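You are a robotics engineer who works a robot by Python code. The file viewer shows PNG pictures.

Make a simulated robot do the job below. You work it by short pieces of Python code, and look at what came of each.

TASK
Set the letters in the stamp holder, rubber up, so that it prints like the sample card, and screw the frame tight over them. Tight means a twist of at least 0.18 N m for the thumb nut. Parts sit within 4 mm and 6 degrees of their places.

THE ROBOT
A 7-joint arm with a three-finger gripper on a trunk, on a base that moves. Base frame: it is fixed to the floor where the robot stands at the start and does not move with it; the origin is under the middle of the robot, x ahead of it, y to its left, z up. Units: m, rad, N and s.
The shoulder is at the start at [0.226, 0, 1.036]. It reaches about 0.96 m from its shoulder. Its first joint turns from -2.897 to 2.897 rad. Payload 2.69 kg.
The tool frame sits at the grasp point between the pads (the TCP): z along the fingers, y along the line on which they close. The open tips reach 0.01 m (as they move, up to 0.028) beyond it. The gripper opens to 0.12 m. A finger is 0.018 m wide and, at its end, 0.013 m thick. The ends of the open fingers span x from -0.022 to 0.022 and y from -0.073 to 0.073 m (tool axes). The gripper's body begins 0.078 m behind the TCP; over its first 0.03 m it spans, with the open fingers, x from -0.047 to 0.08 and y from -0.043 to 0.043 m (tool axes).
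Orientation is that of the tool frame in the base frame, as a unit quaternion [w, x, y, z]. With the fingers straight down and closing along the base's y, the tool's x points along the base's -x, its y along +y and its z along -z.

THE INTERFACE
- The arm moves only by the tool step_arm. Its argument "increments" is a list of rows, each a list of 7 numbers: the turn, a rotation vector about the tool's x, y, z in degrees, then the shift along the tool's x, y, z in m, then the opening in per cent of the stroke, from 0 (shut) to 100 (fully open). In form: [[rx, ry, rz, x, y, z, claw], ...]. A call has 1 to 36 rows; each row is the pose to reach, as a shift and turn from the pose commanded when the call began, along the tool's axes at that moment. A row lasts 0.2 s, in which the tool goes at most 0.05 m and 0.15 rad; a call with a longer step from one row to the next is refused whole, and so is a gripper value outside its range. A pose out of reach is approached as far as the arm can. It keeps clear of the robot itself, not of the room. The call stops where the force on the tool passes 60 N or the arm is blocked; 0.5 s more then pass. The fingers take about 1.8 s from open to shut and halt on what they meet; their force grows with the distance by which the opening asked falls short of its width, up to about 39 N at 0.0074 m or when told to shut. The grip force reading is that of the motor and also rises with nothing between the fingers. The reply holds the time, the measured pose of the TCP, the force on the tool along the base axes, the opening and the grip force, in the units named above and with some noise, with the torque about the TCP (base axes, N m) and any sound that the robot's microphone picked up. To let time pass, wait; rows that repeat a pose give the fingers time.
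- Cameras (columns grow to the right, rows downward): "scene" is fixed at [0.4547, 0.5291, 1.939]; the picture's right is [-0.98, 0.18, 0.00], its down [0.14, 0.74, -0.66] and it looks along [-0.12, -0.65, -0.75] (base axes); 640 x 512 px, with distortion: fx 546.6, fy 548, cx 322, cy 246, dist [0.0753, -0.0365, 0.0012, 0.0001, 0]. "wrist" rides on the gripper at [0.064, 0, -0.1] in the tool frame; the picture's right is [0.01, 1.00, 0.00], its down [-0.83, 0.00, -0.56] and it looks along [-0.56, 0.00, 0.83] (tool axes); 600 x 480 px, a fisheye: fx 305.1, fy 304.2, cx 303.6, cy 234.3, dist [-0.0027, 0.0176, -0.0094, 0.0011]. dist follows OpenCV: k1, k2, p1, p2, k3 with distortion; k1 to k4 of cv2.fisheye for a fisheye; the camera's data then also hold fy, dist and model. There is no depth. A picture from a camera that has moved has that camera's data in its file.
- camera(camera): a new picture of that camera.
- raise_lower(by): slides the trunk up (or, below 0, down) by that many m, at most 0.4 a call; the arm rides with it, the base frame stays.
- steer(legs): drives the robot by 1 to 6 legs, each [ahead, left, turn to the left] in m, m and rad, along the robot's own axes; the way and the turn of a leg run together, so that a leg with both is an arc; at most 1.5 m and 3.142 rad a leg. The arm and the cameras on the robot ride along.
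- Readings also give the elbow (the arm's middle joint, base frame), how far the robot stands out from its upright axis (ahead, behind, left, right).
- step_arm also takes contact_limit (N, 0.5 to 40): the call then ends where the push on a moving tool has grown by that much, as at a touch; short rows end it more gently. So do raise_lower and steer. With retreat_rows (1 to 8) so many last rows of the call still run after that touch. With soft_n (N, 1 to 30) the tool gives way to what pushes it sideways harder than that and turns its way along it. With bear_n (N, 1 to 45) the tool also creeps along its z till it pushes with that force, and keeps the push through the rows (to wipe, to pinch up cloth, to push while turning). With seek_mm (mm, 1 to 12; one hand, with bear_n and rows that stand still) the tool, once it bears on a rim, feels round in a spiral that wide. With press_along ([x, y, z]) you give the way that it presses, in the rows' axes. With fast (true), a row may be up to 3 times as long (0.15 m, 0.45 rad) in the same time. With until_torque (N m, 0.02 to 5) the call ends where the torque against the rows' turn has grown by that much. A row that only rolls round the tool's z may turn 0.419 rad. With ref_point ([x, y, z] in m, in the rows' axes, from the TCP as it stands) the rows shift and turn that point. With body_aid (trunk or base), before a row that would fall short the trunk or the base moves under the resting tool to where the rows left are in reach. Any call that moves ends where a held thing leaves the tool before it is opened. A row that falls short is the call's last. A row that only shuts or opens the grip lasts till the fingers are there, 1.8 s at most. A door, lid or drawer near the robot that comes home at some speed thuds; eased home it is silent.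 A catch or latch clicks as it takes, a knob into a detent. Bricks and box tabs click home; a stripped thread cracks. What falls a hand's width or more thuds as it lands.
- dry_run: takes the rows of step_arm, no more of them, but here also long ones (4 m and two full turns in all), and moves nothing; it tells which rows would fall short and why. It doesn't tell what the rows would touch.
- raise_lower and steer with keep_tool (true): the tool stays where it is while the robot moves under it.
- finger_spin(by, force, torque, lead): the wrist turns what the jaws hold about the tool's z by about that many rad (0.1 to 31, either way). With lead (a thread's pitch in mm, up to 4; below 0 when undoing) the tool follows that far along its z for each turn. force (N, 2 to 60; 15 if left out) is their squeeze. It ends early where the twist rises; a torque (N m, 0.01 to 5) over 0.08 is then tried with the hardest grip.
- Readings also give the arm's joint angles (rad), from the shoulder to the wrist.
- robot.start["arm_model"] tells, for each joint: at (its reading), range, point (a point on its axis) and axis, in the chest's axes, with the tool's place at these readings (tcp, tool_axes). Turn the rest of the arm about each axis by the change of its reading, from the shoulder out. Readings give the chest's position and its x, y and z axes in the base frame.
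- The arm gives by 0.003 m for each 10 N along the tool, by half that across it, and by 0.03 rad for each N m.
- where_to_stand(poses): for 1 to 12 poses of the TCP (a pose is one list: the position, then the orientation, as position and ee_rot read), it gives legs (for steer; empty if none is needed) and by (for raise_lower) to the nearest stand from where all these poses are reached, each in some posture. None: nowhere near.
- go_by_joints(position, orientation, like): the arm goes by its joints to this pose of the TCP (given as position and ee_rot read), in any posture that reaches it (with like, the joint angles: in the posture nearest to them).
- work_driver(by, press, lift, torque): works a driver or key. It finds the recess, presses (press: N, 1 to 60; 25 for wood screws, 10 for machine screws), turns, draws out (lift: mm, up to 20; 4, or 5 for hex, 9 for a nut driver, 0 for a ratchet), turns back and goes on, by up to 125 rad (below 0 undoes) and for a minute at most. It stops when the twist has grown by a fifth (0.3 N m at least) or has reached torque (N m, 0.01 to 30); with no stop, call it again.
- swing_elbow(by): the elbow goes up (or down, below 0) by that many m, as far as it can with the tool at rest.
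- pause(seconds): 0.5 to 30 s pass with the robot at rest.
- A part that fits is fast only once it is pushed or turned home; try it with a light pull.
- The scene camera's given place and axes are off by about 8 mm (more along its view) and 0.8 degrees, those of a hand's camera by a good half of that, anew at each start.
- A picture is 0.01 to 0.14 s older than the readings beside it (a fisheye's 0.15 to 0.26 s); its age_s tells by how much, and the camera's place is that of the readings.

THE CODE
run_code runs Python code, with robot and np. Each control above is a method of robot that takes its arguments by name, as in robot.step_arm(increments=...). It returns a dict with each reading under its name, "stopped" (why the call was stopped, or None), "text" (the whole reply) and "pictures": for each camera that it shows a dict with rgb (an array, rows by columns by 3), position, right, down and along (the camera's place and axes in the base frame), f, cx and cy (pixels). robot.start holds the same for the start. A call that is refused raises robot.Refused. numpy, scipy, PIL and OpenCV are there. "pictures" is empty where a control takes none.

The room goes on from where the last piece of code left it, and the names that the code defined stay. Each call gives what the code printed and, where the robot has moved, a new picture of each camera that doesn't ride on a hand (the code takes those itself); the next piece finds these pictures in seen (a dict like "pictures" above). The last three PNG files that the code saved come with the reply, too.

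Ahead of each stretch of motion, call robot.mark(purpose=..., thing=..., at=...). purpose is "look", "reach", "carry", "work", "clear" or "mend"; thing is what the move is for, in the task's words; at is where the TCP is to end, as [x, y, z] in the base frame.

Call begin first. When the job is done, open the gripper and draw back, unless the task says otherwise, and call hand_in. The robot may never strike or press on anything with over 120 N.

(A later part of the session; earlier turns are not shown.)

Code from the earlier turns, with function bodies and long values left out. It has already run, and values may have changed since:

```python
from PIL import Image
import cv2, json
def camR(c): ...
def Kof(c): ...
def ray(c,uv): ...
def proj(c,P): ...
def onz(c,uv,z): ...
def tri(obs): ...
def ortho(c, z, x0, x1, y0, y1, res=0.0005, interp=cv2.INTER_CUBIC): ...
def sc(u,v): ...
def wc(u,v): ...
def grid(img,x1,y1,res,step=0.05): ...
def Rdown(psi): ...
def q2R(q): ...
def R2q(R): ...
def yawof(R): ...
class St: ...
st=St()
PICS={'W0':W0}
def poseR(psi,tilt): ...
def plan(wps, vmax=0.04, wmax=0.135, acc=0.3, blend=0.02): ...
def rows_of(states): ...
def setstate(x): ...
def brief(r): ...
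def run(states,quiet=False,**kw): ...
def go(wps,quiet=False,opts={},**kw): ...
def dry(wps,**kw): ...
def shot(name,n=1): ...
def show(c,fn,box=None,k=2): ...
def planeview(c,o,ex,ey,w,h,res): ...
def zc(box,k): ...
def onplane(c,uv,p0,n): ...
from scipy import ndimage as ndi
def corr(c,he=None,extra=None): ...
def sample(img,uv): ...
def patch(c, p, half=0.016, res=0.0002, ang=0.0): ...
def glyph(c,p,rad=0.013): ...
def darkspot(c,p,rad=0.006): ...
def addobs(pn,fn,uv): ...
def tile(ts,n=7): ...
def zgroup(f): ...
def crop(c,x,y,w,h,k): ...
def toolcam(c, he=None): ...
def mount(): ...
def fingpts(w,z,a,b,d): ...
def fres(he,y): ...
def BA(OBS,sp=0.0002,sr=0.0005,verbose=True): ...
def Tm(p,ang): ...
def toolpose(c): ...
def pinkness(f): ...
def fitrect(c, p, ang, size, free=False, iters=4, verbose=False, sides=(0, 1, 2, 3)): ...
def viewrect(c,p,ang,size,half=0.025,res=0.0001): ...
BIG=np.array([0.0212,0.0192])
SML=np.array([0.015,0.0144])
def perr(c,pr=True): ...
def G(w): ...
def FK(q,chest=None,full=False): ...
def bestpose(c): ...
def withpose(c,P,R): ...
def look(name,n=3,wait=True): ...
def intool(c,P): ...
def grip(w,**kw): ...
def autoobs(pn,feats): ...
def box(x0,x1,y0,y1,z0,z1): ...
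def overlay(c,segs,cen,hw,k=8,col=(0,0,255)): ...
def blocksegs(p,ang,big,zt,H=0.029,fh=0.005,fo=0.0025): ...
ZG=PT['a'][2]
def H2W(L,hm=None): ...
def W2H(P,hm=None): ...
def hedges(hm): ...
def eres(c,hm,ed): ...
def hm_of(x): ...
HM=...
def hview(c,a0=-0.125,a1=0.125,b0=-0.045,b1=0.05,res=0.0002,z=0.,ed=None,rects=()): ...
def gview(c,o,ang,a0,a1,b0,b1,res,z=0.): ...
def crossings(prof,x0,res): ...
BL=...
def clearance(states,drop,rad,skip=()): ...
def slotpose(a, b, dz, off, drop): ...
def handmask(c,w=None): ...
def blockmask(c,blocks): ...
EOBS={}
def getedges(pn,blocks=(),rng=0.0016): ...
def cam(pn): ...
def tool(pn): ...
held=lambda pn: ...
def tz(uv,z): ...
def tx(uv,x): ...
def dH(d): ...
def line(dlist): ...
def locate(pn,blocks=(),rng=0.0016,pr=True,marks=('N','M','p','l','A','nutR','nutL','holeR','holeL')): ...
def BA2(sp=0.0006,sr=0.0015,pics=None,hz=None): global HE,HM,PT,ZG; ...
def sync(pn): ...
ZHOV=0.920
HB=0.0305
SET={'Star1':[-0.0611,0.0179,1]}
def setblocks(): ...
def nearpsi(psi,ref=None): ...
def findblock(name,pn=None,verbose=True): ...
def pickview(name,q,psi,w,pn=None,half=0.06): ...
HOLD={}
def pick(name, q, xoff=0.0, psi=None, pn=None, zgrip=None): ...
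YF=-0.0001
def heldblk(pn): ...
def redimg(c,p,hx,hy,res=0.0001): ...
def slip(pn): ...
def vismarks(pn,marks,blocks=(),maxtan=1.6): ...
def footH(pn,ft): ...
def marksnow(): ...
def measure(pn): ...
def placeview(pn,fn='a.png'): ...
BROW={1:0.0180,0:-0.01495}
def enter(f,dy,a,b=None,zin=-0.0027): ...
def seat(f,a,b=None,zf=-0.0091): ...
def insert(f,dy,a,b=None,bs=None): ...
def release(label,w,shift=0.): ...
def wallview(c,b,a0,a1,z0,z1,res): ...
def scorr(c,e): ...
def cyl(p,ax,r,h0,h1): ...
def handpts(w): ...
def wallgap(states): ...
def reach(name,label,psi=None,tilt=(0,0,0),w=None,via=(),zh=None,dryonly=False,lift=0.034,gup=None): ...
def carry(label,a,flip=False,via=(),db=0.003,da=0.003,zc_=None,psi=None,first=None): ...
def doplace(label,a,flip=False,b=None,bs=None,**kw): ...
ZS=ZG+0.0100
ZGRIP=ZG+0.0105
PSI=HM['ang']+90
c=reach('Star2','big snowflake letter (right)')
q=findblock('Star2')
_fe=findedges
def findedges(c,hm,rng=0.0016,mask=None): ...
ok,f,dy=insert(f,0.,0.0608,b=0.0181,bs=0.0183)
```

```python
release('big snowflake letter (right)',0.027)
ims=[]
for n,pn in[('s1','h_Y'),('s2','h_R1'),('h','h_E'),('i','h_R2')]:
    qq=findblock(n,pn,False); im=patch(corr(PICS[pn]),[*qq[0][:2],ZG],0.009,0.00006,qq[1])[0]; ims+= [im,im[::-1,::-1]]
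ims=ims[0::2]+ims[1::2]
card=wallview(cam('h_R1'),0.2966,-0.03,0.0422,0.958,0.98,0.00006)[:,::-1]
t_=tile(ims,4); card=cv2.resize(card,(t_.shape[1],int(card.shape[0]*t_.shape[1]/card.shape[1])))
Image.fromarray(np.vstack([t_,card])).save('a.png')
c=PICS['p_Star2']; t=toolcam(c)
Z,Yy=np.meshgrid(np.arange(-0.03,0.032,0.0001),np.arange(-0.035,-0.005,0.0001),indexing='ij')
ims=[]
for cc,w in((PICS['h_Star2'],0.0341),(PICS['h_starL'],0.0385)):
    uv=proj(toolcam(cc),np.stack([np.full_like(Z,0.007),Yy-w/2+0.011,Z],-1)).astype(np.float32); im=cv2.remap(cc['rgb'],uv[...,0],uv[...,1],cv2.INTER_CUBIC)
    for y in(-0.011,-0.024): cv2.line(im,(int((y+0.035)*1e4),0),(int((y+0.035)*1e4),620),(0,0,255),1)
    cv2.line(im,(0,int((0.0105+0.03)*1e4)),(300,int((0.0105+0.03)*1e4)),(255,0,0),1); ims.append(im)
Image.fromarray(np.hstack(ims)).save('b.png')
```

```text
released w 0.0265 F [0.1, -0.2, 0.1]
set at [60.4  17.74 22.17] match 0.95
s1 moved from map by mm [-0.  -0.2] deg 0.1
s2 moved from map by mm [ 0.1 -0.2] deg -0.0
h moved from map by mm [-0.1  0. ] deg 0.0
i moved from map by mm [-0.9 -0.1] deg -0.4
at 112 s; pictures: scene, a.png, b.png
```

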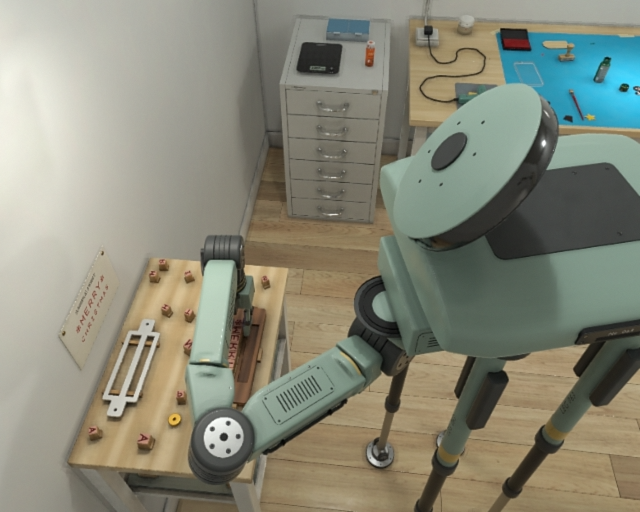

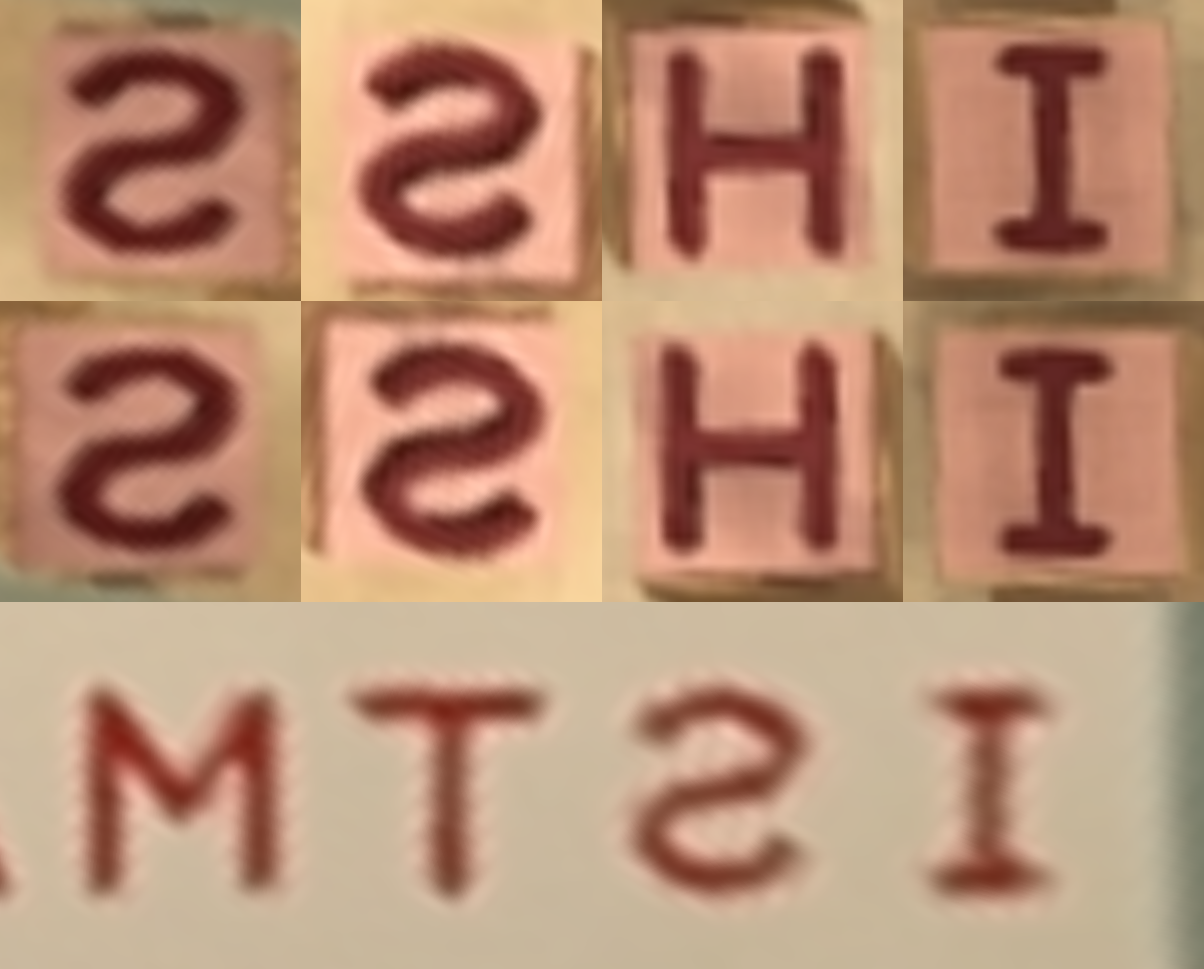

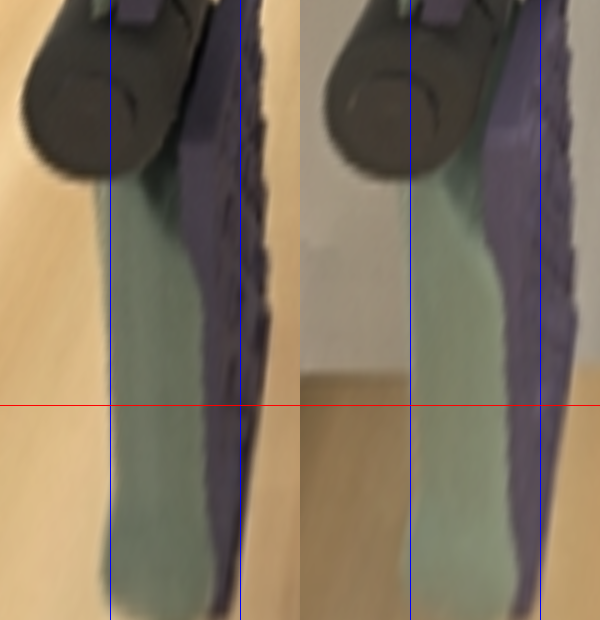

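```python
c=reach('s1','small letter S (last of CHRISTMAS)'); q=findblock('s1')
Image.fromarray(pickview('s1',q,st.psi,0.029)).save('b.png'); show(c,'a.png',k=1.6)
```

```text
wall gap (0.2322, [0.004, -0.048, -0.22]) start [(0.0, 3.3), (0.0, 13.2), (5.4, 26.4), (28.5, 33.2), (66.0, 33.4)]
t 115.6 pos [0.547, 0.0658, 0.9222] err mm [ 2.  -0.4  2.2] yaw 104.7 z [ 0.001 -0.006] F [-0.6, 0.2, 0.3] T [-0.02, -0.03, -0.02] w 0.0291 gf 0.1 stop None
   q [-1.401, 1.721, 1.25, 2.332, 1.237, 1.689, 0.339] elbow [0.3183, 0.3442, 1.104] trunk [-0.613, 0.0]
   extra {'mean force': [0.12, -0.09, 0.14]}
tool [0.5463 0.0661 0.9222] err mm [ 1.34 -0.13  2.18] rot err mrad [-4.2 -1.1  1.1]
rect [0.5451 0.0661 0.8666] ang 15.2 size [15.5 14.9] n 16 res mm 0.30
s1 moved from map by mm [ 0.2 -0.1] deg 0.6
at 116 s; pictures: scene, b.png, a.png
```

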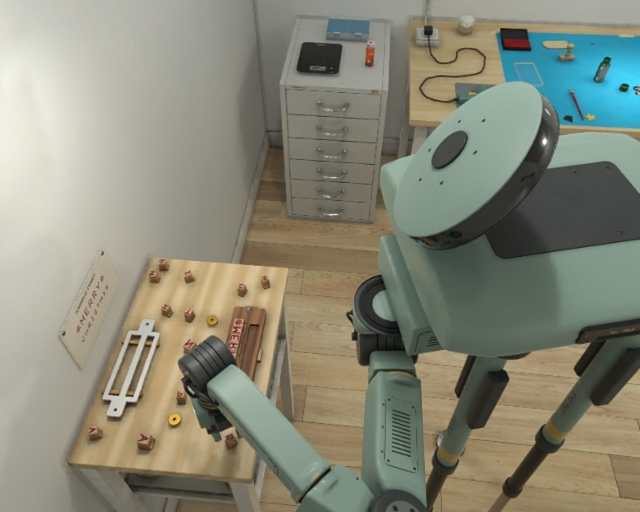

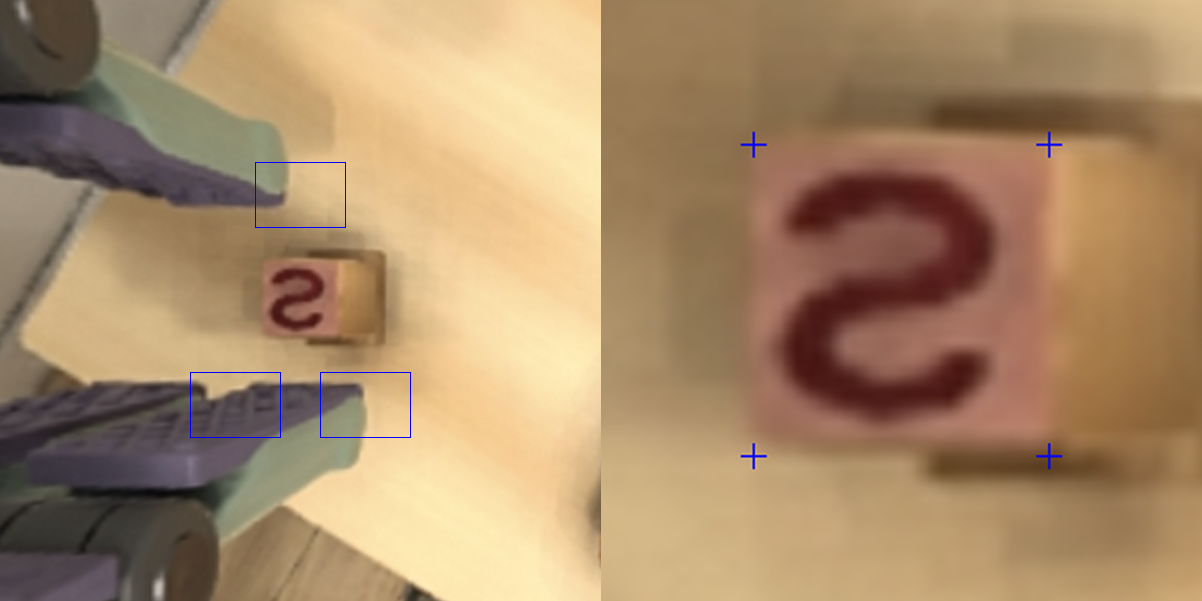

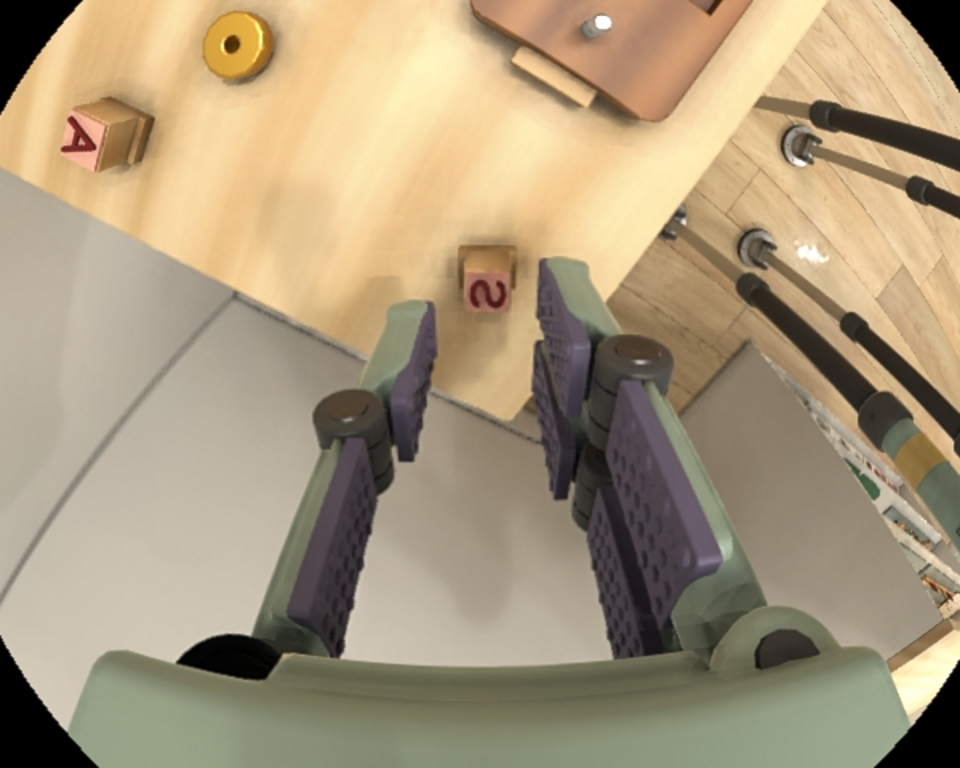

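```python
def pick(name,q,xoff=0.,psi=None,pn=None,zgrip=None,xr=None,yoff=0.):
    big=BL[name][3]; pn=pn or 'h_'+name; tp,tR=tool(pn); sz=(BIG if big else SML)+0.0005
    psi=nearpsi(q[1]+90,st.psi) if psi is None else psi
    Rt=poseR(psi,st.tilt); zg=(zgrip or ZGRIP)-ZG
    tgt=np.r_[q[0][:2],ZG]-Rt.apply([xoff,yoff,zg]); cmd=st.p+(tgt-tp); ax=Rt.as_matrix()[:,2]
    S=plan([dict(p=cmd-ax*0.027,psi=psi,v=0.015),dict(p=cmd,v=0.012)],acc=0.6); gap=wallgap(S); print('wall',gap); assert gap[0]>0.003
    run(S,quiet=True)
    wc_=(0.022 if big else 0.016)-0.0028; rows=[]
    if xr is not None:
        c=look('b_'+name); print('bottom F',st.last['mean force'])
        qq=fitrect(corr(c),q[0],q[1],sz,iters=5); L=intool(c,[*qq[0][:2],ZG]); print('block in tool',np.round(L*1e3,2))
        assert abs(L[1]-yoff)<0.004 and abs(L[0]-xoff)<0.005
        if not xr[0]<L[0]<xr[1]:
            d=Rt.apply([L[0]-xoff,0,0]); rows=[np.r_[st.p+d*0.7,st.psi,st.tilt,st.g-2.5],np.r_[st.p+d,st.psi,st.tilt,st.g-4]]; print('shift mm %.2f'%((L[0]-xoff)*1e3))
    last=rows[-1].copy() if rows else np.r_[st.p,st.psi,st.tilt,0]; last[7]=G(wc_)
    r=run(rows+[last],quiet=True)
    c=look('c_'+name,wait=False); brief(r)
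    tp,tR=tool('c_'+name)
    z=0.75*intool(c,[*q[0][:2],ZG])[2]+0.25*zg
    t=toolcam(c)
    qq=fitrect(t,[xoff,0,z+0.0019],90,sz,sides=(1,3),verbose=True)
    g=glyph(t,[qq[0][0],0,z],0.0105 if big else 0.0078)
    HOLD.update(name=name,big=big,z=z,x=qq[0][0],g=g,q=qq); print('in hand: x %.2f z %.2f'%(qq[0][0]*1e3,z*1e3),'glyph',np.round(g*1e3,2))
    ok=abs(r['gripper_width']-(0.022 if big else 0.016))<0.0009 and r['gripper_force']>5
    if not ok: print('GRIP NOT AS EXPECTED')
    return ok
def carry(label,a,flip=False,via=(),db=0.003,da=0.003,zc_=None,psi=None,first=None):
    big=HOLD['big']; drop=HOLD['z']+HB; psi=psi if psi is not None else PSI+(180 if flip else 0); sg=-1 if flip else 1
    hv=H2W([a+da-sg*HOLD['x'],BROW[big]-sg*db,0.0026+drop])-BIAS; zc_=zc_ or ZS+drop+0.012
    fin=H2W([a-sg*HOLD['x'],BROW[big],-0.0087+drop])
    ax=st.R.as_matrix()[:,2]
    wp=[dict(p=st.p-ax*(zc_-st.p[2]),v=0.025)]+list(via)+[dict(p=np.r_[(hv+dH([0.006,-0.002,0]))[:2],zc_],psi=psi,tilt=(0,0,0)),dict(p=hv+dH([0.002,-0.001,0.013]),v=0.012),dict(p=hv,v=0.007)]
    S=plan(wp,acc=0.5); gap=wallgap(S); cl=clearance([s_ for s_ in S if np.hypot(*(s_[:2]-st.p[:2]))>0.008],drop,0.014,skip=(HOLD['name'],))
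    print(len(S),'rows; clearance',cl,'wall',gap,'end',[np.round(W2H(s_[:3])*1e3-W2H(hv)*1e3,1).tolist() for s_ in S[-6:-1]]); assert gap[0]>0.003 and cl[0]>0.004
    robot.mark(purpose='carry',thing=label,at=list(fin))
    run(S,quiet=True); pn='p_'+HOLD['name']; c=look(pn); brief(st.last); perr(c); return measure(pn)
BIAS=np.array([0.0003,0,0.0003])
BROW[0]=-0.0150
AS={n:(k-4)*0.01595-0.0003 for k,n in enumerate(['s1','a','m','t','s2','i','r','h','c'])}; print(AS)
if pick('s1',q,xoff=-0.0005,psi=104.8,xr=(-0.002,0.0012)):
    f,dy=carry('small letter S (last of CHRISTMAS)',AS['s1']); pn='p_s1'; placeview(pn); Image.fromarray(hview(cam(pn),-0.125,0.03,res=0.00014,ed=EOBS[pn])).save('b.png')
```

```text
{'s1': -0.06409999999999999, 'a': -0.04815, 'm': -0.0322, 't': -0.01625, 's2': -0.0003, 'i': 0.015649999999999997, 'r': 0.031599999999999996, 'h': 0.047549999999999995, 'c': 0.0635}
wall (0.2571, [0.081, -0.016, -0.09])
bottom F [0.25, 0.32, 0.2]
block in tool [-1.35  0.13  8.76]
t 118.3 pos [0.5452, 0.066, 0.8769] err mm [1.3 0.2 0.1] yaw 104.7 z [ 0.001 -0.006] F [0.1, 0.2, 0.4] T [0.01, 0.0, 0.0] w 0.0163 gf 11.2 stop None
   q [-1.407, 1.67, 1.365, 2.375, 1.351, 1.634, 0.328] elbow [0.3183, 0.3473, 1.081] trunk [-0.613, 0.0]
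   extra {'mean force': [-0.12, 0.24, -0.27], "joints allow a turn about the tool's z of": [2.618, -2.618]}
rect [-0.0014 -0.      0.0111] ang 89.7 size [15.5 14.9] n 8 res mm 0.41
in hand: x -1.42 z 9.17 glyph [-1.31 -0.12  9.17]
12 rows; clearance (0.0623, 'l') wall (0.2576, [0.081, -0.016, -0.09]) end [[-10.6, -1.5, 30.6], [2.9, -1.6, 24.2], [2.4, -1.0, 14.5], [1.0, -0.5, 6.5], [0.3, -0.1, 1.7]]
t 121.5 pos [0.5058, -0.0636, 0.8991] err mm [1.3 0.1 0.8] yaw 74.2 z [ 0.002 -0.003] F [-1.0, 0.0, 0.3] T [0.02, 0.02, 0.02] w 0.0163 gf 11.2 stop None
   q [-1.056, 1.747, 1.281, 2.475, 1.237, 1.604, 0.398] elbow [0.4305, 0.289, 1.1118] trunk [-0.613, 0.0]
   extra {'mean force': [-0.33, -0.1, 0.13]}
tool [ 0.5056 -0.0632  0.8991] err mm [1.05 0.47 0.81] rot err mrad [-2.9 -2.3  3.8]
locate [ 0.09 -0.25  0.04 -0.68 -1.51  0.7 ] n {4: 8, 5: 11, 8: 13, 9: 14, 11: 5} med mm 0.108 ['N', 'p', 'l', 'nutL'] [ 0.02  0.05 -0.12  0.34 -0.32  0.67  0.05 -0.19]
slip mm [-0.1  0. ] match 0.97
foot [-61.54 -16.87   3.13] dyaw 0.26
at 122 s; pictures: scene, a.png, b.png
```

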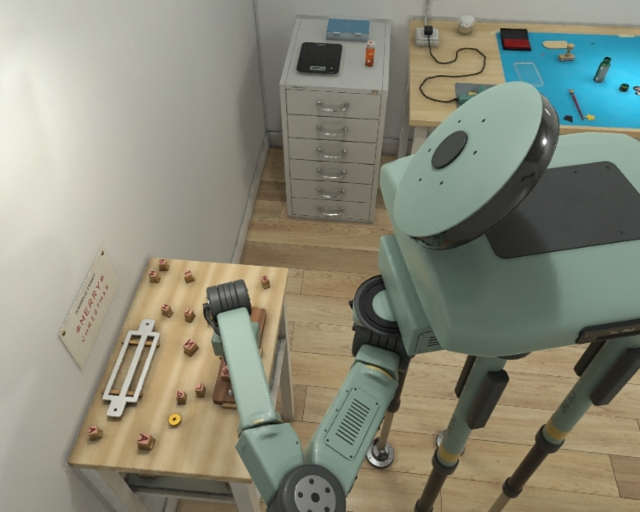

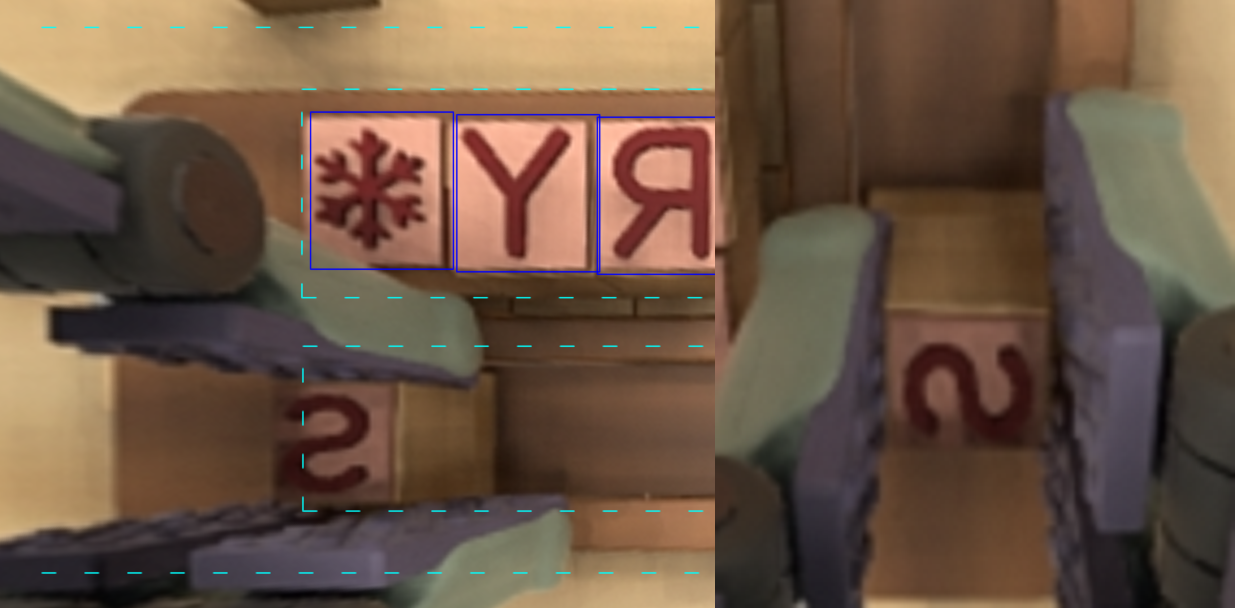

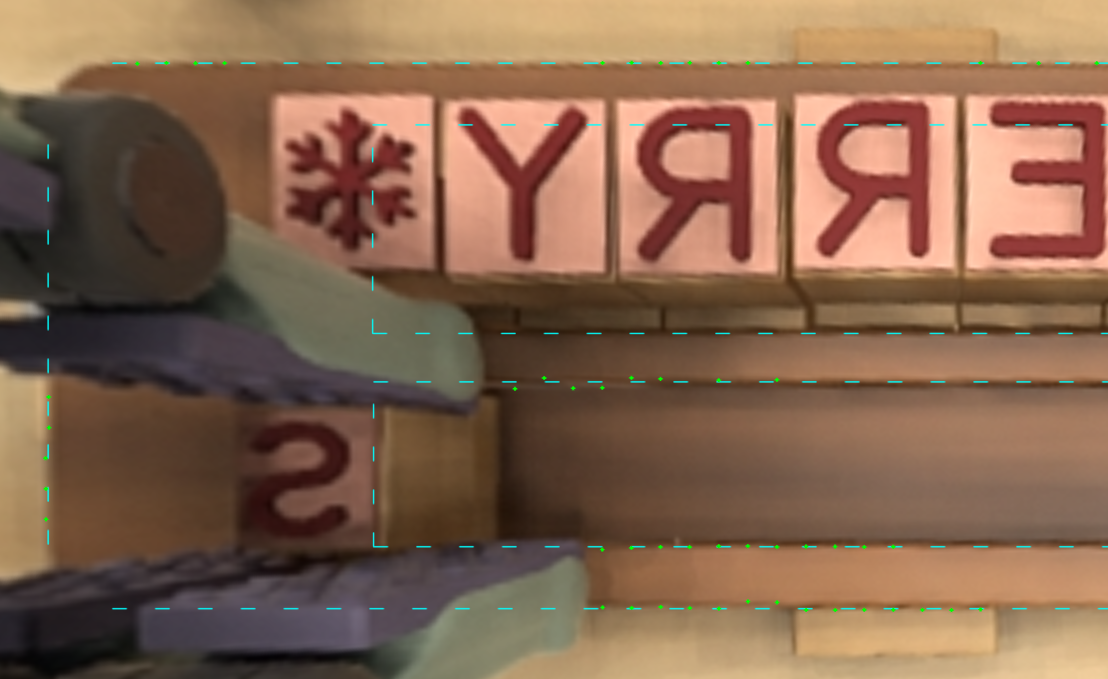

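```python
def _fe(c,hm,rng=0.0016,mask=None):
    out=[]; t=np.arange(-rng,rng+1e-9,0.00005)
    for ei,(ax,val,f0,f1,sg,kind) in enumerate(hedges(hm)):
        n=max(int((f1-f0-0.003)/0.004),1)
        for s0 in np.linspace(f0+0.0035,f1-0.0035,n):
            ss=s0+np.linspace(-0.0018,0.0018,9)
            L=np.zeros((9,len(t),3)); L[...,ax]=val+sg*t[None]; L[...,1-ax]=ss[:,None]
            uv=proj(c,H2W(L,hm))
            if uv[...,1].min()<2 or uv[...,1].max()>400 or np.hypot(uv[...,0]-c['cx'],uv[...,1]-c['cy']).max()>335 or uv[...,0].min()<2 or uv[...,0].max()>597: continue
            if mask is not None and mask[uv[...,1].astype(int),uv[...,0].astype(int)].any(): continue
            f=sample(c['rgb'],uv).mean(0); top=f[:8].mean(0); off=f[-8:].mean(0)
            if not(top[0]/top[1]>1.27 and top[1]/top[2]>1.08): continue
            if off[1]/off[2]<1.04 or off[0]<off[1]: continue
            lum=f.mean(1)/top.mean()
            g=ndi.gaussian_filter1d(lum,4,order=1,mode='nearest'); g=-g if kind=='s' else g
            i=np.argmax(g)
            if g[i]<0.007 or i<4 or i>len(t)-5: continue
            lo,hi=max(i-10,0),i+11; w=np.clip(g[lo:hi]-0.6*g[i],0,None); d=(w*t[lo:hi]).sum()/w.sum()
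            P=np.zeros(3); P[ax]=val+sg*d; P[1-ax]=s0
            out.append((ei,proj(c,H2W(P,hm)),g[i]))
    return out
for pn in('p_s1',):
    f,dy=measure(pn); ed=EOBS[pn]; e=eres(cam(pn),HM,ed); print({k:(round(float(np.median([x for x,y in zip(e,ed) if y[0]==k]))*1e3,2),round(float(np.std([x for x,y in zip(e,ed) if y[0]==k]))*1e3,2)) for k in {y[0] for y in ed}})
for pn in('p_starL2','p_Y','p_E'):
    c=cam(pn); ed=findedges(c,HM,0.0016,handmask(c)|blockmask(c,setblocks() if pn=='p_E' else [(tool(pn)[0],HM['ang'],1,tool(pn)[0][2]-0.043)])); e=eres(c,HM,ed); print(pn,{k:(round(float(np.median([x for x,y in zip(e,ed) if y[0]==k]))*1e3,2),round(float(np.std([x for x,y in zip(e,ed) if y[0]==k]))*1e3,2)) for k in {y[0] for y in ed}})
tc=toolcam(PICS['p_s1']); zz=zc((245,140),520/120)
print(onplane(tc,[zz(866-715,192),zz(960-715,188)],[0,0,HOLD['z']+HB],[0,0,1])*1e3, onplane(tc,[zz(888-715,308),zz(1046-715,308)],[0,0,HOLD['z']+0.003],[0,0,1])*1e3)
```

```text
locate [-0.06 -0.17 -0.09 -0.75 -2.51  0.39] n {4: 21, 5: 18, 8: 14, 9: 12, 11: 5} med mm 0.113 ['N', 'p', 'l', 'nutL'] [-0.05  0.05 -0.09  0.29 -0.35  0.61  0.09 -0.23]
slip mm [-0.1  0. ] match 0.97
foot [-61.6  -16.88   3.02] dyaw 0.24
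{4: (0.2, 0.42), 5: (-0.04, 0.1), 8: (-0.02, 0.03), 9: (-0.13, 0.16), 11: (-0.25, 0.19)}
p_starL2 {0: (-0.07, 0.05), 1: (0.0, 0.09), 4: (0.09, 0.11), 5: (0.01, 0.04), 8: (-0.02, 0.12), 9: (-0.02, 0.23), 11: (0.02, 0.02)}
p_Y {0: (-0.22, 0.05), 1: (-0.11, 0.13), 4: (0.02, 0.1), 5: (-0.06, 0.04), 8: (-0.16, 0.08), 9: (-0.08, 0.08), 11: (0.1, 0.12)}
p_E {4: (-0.02, 0.16), 5: (0.01, 0.06), 6: (0.14, 0.0), 7: (-0.11, 0.06), 8: (-0.01, 0.14), 9: (0.02, 0.05)}
[[  5.66208464 -11.49858572  39.67415007]
 [  6.12571479  -0.9007266   39.67415007]] [[ 6.0819563  -7.6032936  12.17415007]
 [ 6.10485505  7.30398843 12.17415007]]
at 122 s; pictures: none, as the robot has not moved
```

```python
ok,f,dy=insert(f,dy,AS['s1'],b=-0.0151,bs=-0.0152); print(ok)
```

```text
enter F [1.2, -0.03, 1.35] w 0.0163
locate [-0.1  -0.44 -0.74  0.42 -1.15 -0.22] n {4: 19, 5: 17, 8: 10, 9: 13, 11: 5} med mm 0.112 ['N', 'p', 'l', 'nutL'] [-0.03 -0.12 -0.19  0.12 -0.48  0.26  0.11 -0.17]
slip mm [-0.1  0. ] match 0.97
foot [-63.62 -15.3   -1.74] dyaw -0.25
NOT ENTERED FREELY
False
at 123 s; pictures: scene, a.png
```

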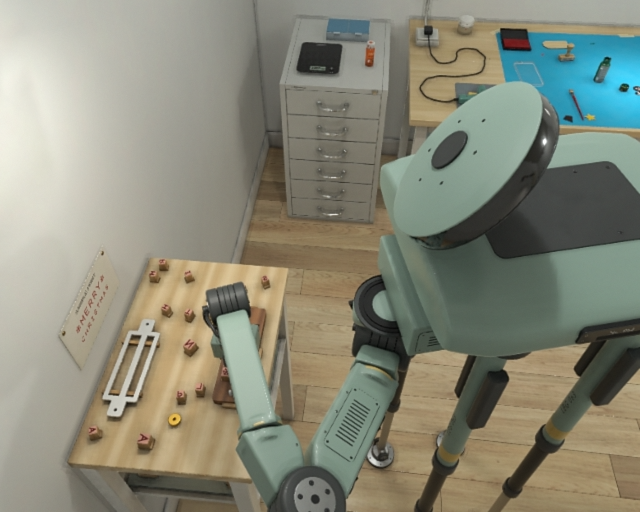

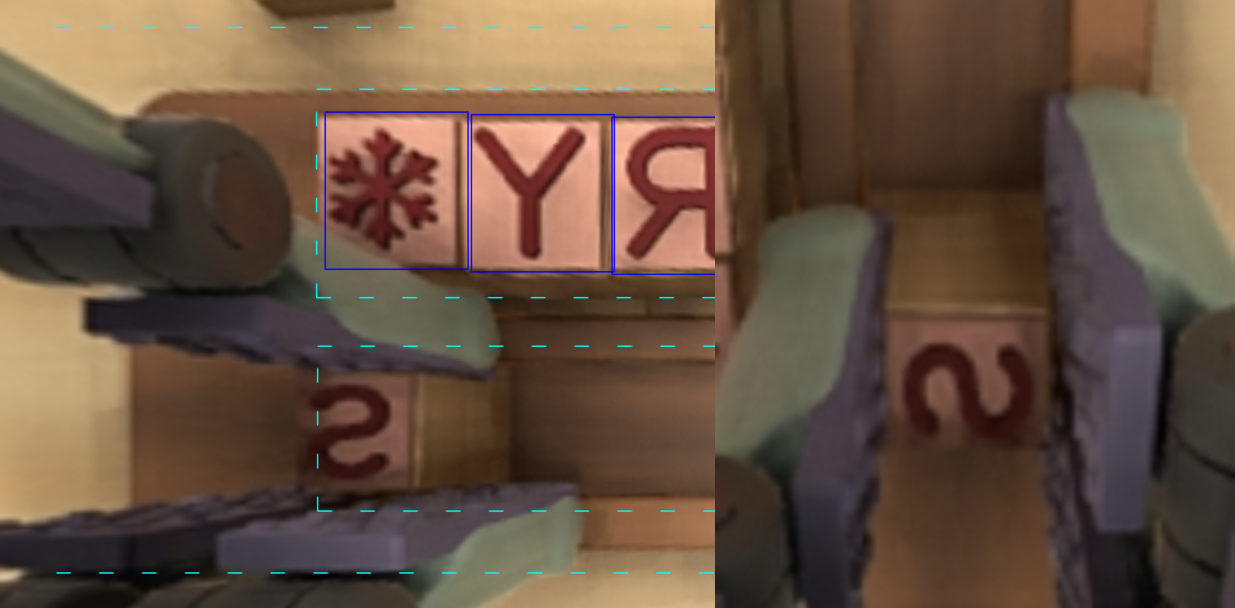

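```python
da,db,dz=AS['s1']-f[0],0.00045,-0.0088-f[2]
run(line([dH(l) for l in [[0,db,0],[da*0.5,db,dz*0.25],[da,db,dz*0.6],[da,db,dz*0.87],[da,db,dz*0.92]]]),quiet=True)
pn='s_s1'; look(pn); brief(st.last); f,dy=measure(pn); placeview(pn)
```

```text
t 125.1 pos [0.5072, -0.0624, 0.8878] err mm [-0.3 -1.   1.7] yaw 73.6 z [ 0.002 -0.003] F [0.0, 0.7, -0.8] T [0.02, -0.03, 0.04] w 0.0163 gf 11.2 stop None
   q [-1.058, 1.731, 1.319, 2.478, 1.276, 1.593, 0.414] elbow [0.4319, 0.2892, 1.103] trunk [-0.613, 0.0]
   extra {'mean force': [0.31, 0.1, 0.07]}
locate [ 0.37  0.   -0.54 -0.02 -2.84  0.29] n {4: 19, 5: 16, 8: 5, 9: 12, 11: 5} med mm 0.085 ['N', 'p', 'l'] [-0.13  0.25 -0.34 -0.07 -0.24 -0.  ]
slip mm [-0.1  0. ] match 0.97
foot [-63.81 -14.54  -8.79] dyaw -0.24
at 125 s; pictures: scene, a.png
```

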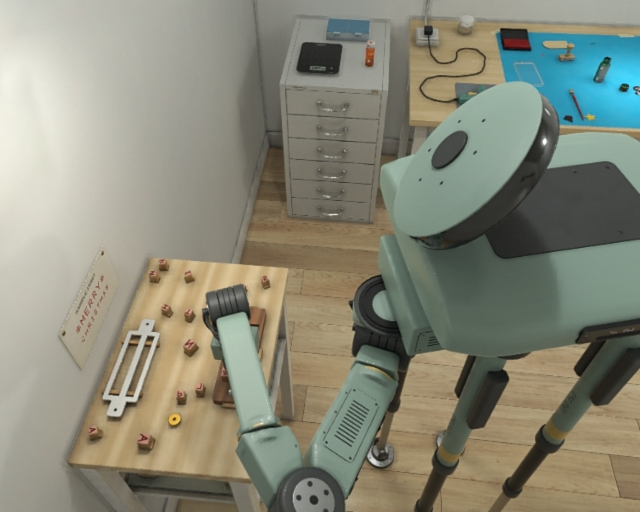

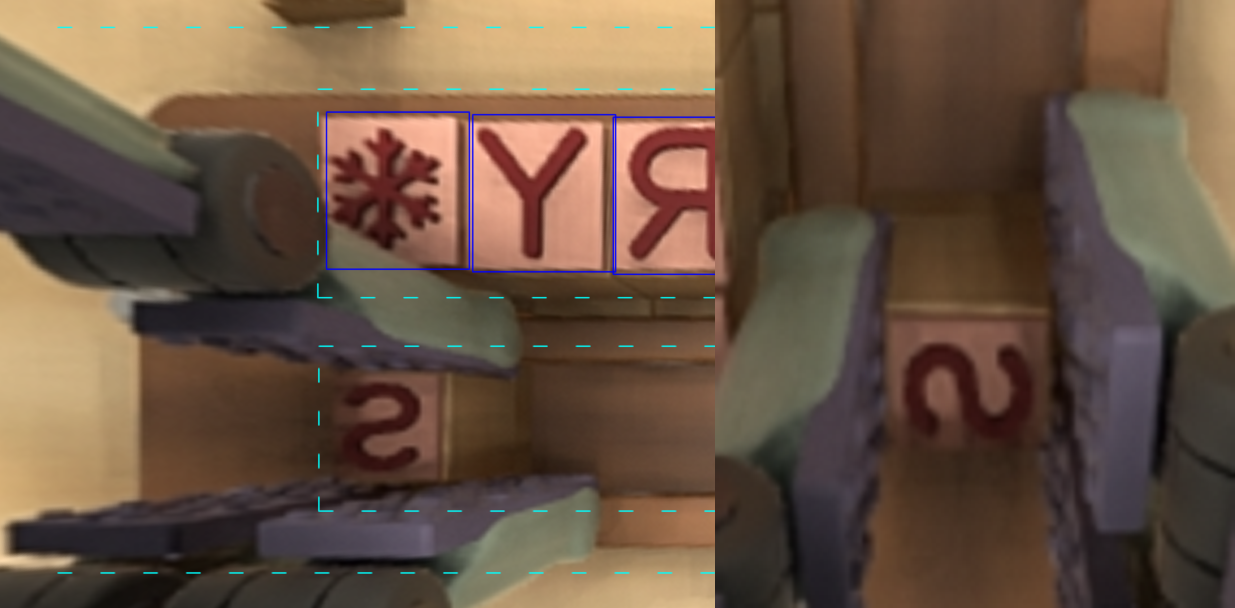

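```python
def release(label,w,shift=0.,dz=0.):
    robot.mark(purpose='clear',thing=label,at=list(st.p+[0,0,0.035]))
    x=np.r_[st.p+dH([0,shift,dz]),st.psi,st.tilt,G(w)]; r=run([x],quiet=True)
    pn='r_'+HOLD['name']; c=look(pn,wait=False); print('released w',r['gripper_width'],'gf',r['gripper_force'],'F',r['force']); locate(pn,heldblk(pn)+setblocks(),marks=marksnow(),pr=False)
    tp,tR=tool(pn); st.p=tp-[0.0003,0,0.0006]
    hx,hy=(0.0088,0.0095) if HOLD['big'] else (0.0066,0.0068)
    zt=tp[2]-ZS; a_=redimg(toolcam(PICS['c_'+HOLD['name']]),[HOLD['x'],0,HOLD['z']],hx,hy); b_=redimg(toolcam(c),[HOLD['x'],0,zt],hx+0.004,hy+0.003)
    m=cv2.matchTemplate(b_,a_,cv2.TM_CCOEFF_NORMED); i,j=np.unravel_index(m.argmax(),m.shape)
    L=W2H(tp+tR.apply([HOLD['x']+i*1e-4-0.004,YF+j*1e-4-0.003,zt])); print('set at',np.round(L*1e3,2),'match %.2f'%m.max(),'tool',np.round(W2H(tp)*1e3,2))
    SET[HOLD['name']]=[L[0],L[1],HOLD['big']]; BL.pop(HOLD['name'],None); return pn
pn=release('small letter S (last of CHRISTMAS)',0.0178,shift=-0.0003,dz=-0.0003)
look(pn); locate(pn,heldblk(pn)+setblocks(),marks=marksnow()); brief(st.last); placeview(pn)
for deg in(6,8,9,10):
    x,y,up,big=BL['a']; tilt=-np.radians(deg)*dH([-1,0,0]); R=poseR(274.5,tilt); ax=R.as_matrix()[:,2]
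    p=np.array([x,y,ZG])-ax*0.0105; print(deg,np.round(W2H(p+ax)-W2H(p),3),wallgap([np.r_[p,274.5,tilt,G(0.029)]]),wallgap([np.r_[p,94.5,tilt,G(0.029)]]))
```

```text
released w 0.0177 gf 0.1 F [0.3, -0.3, -0.8]
set at [-63.46 -14.45  22.17] match 0.97 tool [-62.25 -15.6   30.9 ]
locate [-0.18 -0.57  0.29  0.8  -1.51  0.18] n {4: 18, 5: 16, 8: 4, 9: 12, 11: 5} med mm 0.129 ['N', 'l'] [-0.32 -0.32 -1.03  0.19]
t 126.5 pos [0.5074, -0.0616, 0.8862] err mm [-0.2  0.3 -0.4] yaw 73.6 z [ 0.002 -0.003] F [0.9, 0.0, 0.2] T [-0.03, 0.01, -0.01] w 0.0177 gf 0.0 stop None
   q [-1.058, 1.731, 1.321, 2.478, 1.278, 1.592, 0.412] elbow [0.4295, 0.291, 1.104] trunk [-0.613, 0.0]
   extra {'mean force': [0.22, 0.19, 0.1]}
6 [-0.     0.105 -0.995] (0.0008, [-0.029, 0.043, -0.078]) (0.0008, [0.029, -0.043, -0.078])
8 [ 0.     0.139 -0.99 ] (0.0041, [-0.029, 0.043, -0.078]) (0.0041, [0.029, -0.043, -0.078])
9 [ 0.     0.156 -0.988] (0.0057, [-0.029, 0.043, -0.078]) (0.0057, [0.029, -0.043, -0.078])
10 [-0.     0.174 -0.985] (0.0057, [-0.022, 0.028, 0.028]) (0.0074, [0.029, -0.043, -0.078])
at 127 s; pictures: scene, a.png
```

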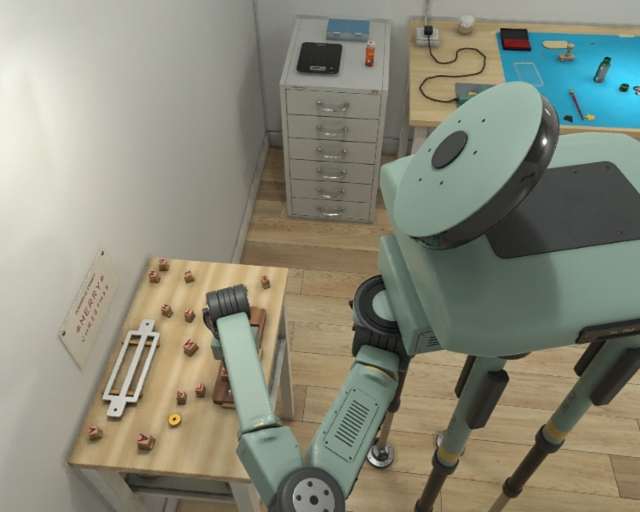

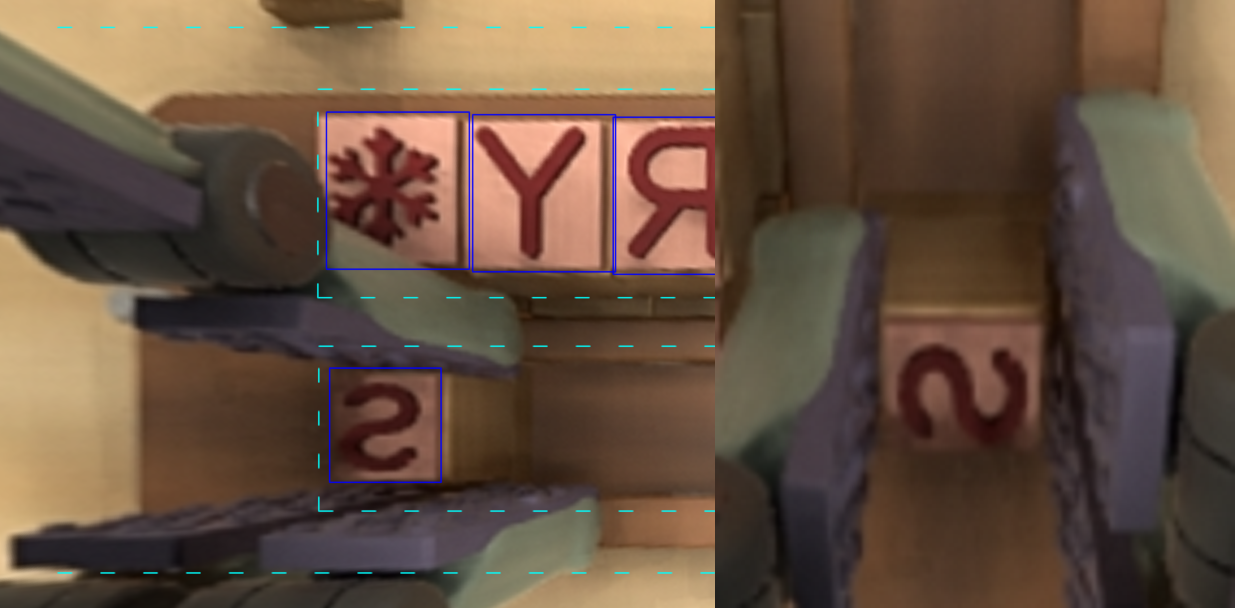

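```python
def tiltfor(psi,deg):
    # lean about the tool's x so that the wrist moves away from the wall
    X=Rdown(psi).as_matrix()[:,0]; t=np.radians(deg)*X
    ax=poseR(psi,t).as_matrix()[:,2]
    return t if ax@dH([0,1,0])>0 else -t
def reach(name,label,psi=None,tilt=(0,0,0),w=None,via=(),zh=None,dryonly=False,lift=0.034,yoff=0.,xoff=0.,side=0.):
    x,y,up,big=BL[name]; psi=nearpsi(up+90) if psi is None else psi
    w=w or (0.035 if big else 0.029); zh=zh or ZHOV
    Rt=poseR(psi,np.array(tilt,float)); hv=np.array([x,y,ZG])-Rt.apply([xoff,yoff,zh-ZG])-[0.0007,0,0.001]
    sd=dH([0,side,0])
    wp=[dict(p=st.p+sd+[0,0,0.004],v=0.006),dict(p=st.p+sd+[0,0,0.024],v=0.013),dict(p=st.p+sd+[0,0,lift+0.003],v=0.018)]+list(via)+[dict(p=hv,psi=psi,tilt=tilt,g=G(w))]
    S=plan(wp,acc=0.55); gap=wallgap(S)
    lat=[(round(float(np.hypot(*(s_[:2]-st.p[:2]))*1e3),1),round(float((s_[2]-st.p[2])*1e3),1),round(float(s_[7]*1.2),1)) for s_ in S[:5]]
    print(len(S),'rows; wall gap',gap,'start',lat)
    if dryonly: return dry(wp,acc=0.55)
    assert gap[0]>0.004
    robot.mark(purpose='reach',thing=label,at=[x,y,ZGRIP])
    run(S,quiet=True); c=look('h_'+name); brief(st.last); perr(c); return c
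psi=BL['a'][2]+90; tl=tiltfor(psi,8.5)
reach('a','small letter A',psi=psi,tilt=tl,yoff=0.003,xoff=-0.001,side=0.0004,dryonly=True)
R=poseR(psi,tl); p=np.r_[BL['a'][:2],ZG]-R.apply([-0.001,0.003,0.0105]); print(wallgap([np.r_[p,psi,tl,G(0.029)]]))
```

```text
31 rows; wall gap (0.0134, [-0.029, 0.043, -0.078]) start [(0.1, 1.9, 17.8), (0.4, 9.8, 17.8), (0.4, 23.0, 17.8), (3.8, 33.8, 17.9), (13.0, 36.8, 18.3)]
31 rows would fall short: row 28, 29, 30, 31 (row 28: joint 7 at its end (1 is at the shoulder); short by 0.002 m and 1.047 rad; another posture of the arm reaches the last pose; with body_aid the robot looks for a place from which the rows are in reach)
(0.0071, [-0.029, 0.043, -0.078])
at 127 s; pictures: scene
```

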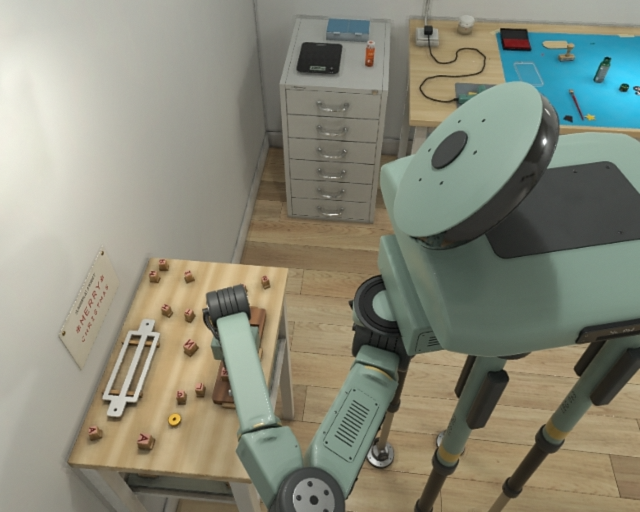

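```python
def rows_of(states):
    rows=[]; Ri=st.R.inv(); prev=np.zeros(3)
    for x in states:
        R=poseR(x[3],x[4:7]); rv=(Ri*R).as_rotvec(degrees=True); n=np.linalg.norm(rv)
        if n>1e-6:
            alt=rv*(1-360/n)
            if np.linalg.norm(alt-prev)<np.linalg.norm(rv-prev): rv=alt
        prev=rv
        rows.append([float(a) for a in np.r_[rv,Ri.apply(x[:3]-st.p),np.clip(x[7],0,100)]])
    return rows
reach('a','small letter A',psi=psi,tilt=tl,yoff=0.003,xoff=-0.001,side=0.0004,dryonly=True)
```

```text
31 rows; wall gap (0.0134, [-0.029, 0.043, -0.078]) start [(0.1, 1.9, 17.8), (0.4, 9.8, 17.8), (0.4, 23.0, 17.8), (3.8, 33.8, 17.9), (13.0, 36.8, 18.3)]
31 rows every row is in reach
at 127 s; pictures: scene
```

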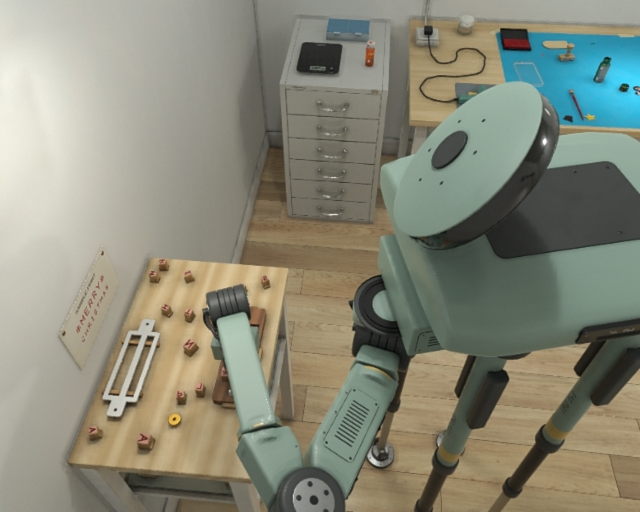

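```python
_plan=plan
def plan(wps,**kw):
    S=_plan(wps,**kw)
    for x in S:
        if abs(x[7]-st.g)<0.2: x[7]=st.g
    return S
c=reach('a','small letter A',psi=psi,tilt=tl,yoff=0.003,xoff=-0.001,side=0.0004); q=findblock('a')
Image.fromarray(pickview('a',q,st.psi,0.029)).save('b.png'); show(c,'a.png',k=1.6); show(seen['scene'] if False else robot.camera(camera='scene')['pictures']['scene'],'c.png',(10,290,290,480),4)
```

```text
31 rows; wall gap (0.0134, [-0.029, 0.043, -0.078]) start [(0.1, 1.9, 17.8), (0.4, 9.8, 17.8), (0.4, 23.0, 17.8), (3.8, 33.8, 17.8), (13.0, 36.8, 18.3)]
t 133.9 pos [0.7982, -0.0007, 0.9194] err mm [2.5 0.3 1.4] yaw 274.6 z [0.146 0.012] F [-0.6, 0.2, 0.4] T [-0.01, -0.01, 0.01] w 0.0286 gf 0.1 stop None
   q [-0.824, 1.937, 1.621, 1.614, 1.318, 1.408, -2.435] elbow [0.4803, 0.2225, 1.1631] trunk [-0.613, 0.0]
   extra {'mean force': [-0.3, -0.04, -0.5]}
tool [ 7.982e-01 -5.000e-04  9.196e-01] err mm [2.48 0.44 1.65] rot err mrad [-0.8 -0.2  1.9]
rect [ 0.8084 -0.0013  0.8666] ang 184.6 size [15.5 14.9] n 16 res mm 0.25
a moved from map by mm [ 1.3 -0.2] deg 0.0
at 134 s; pictures: scene, b.png, a.png, c.png
```

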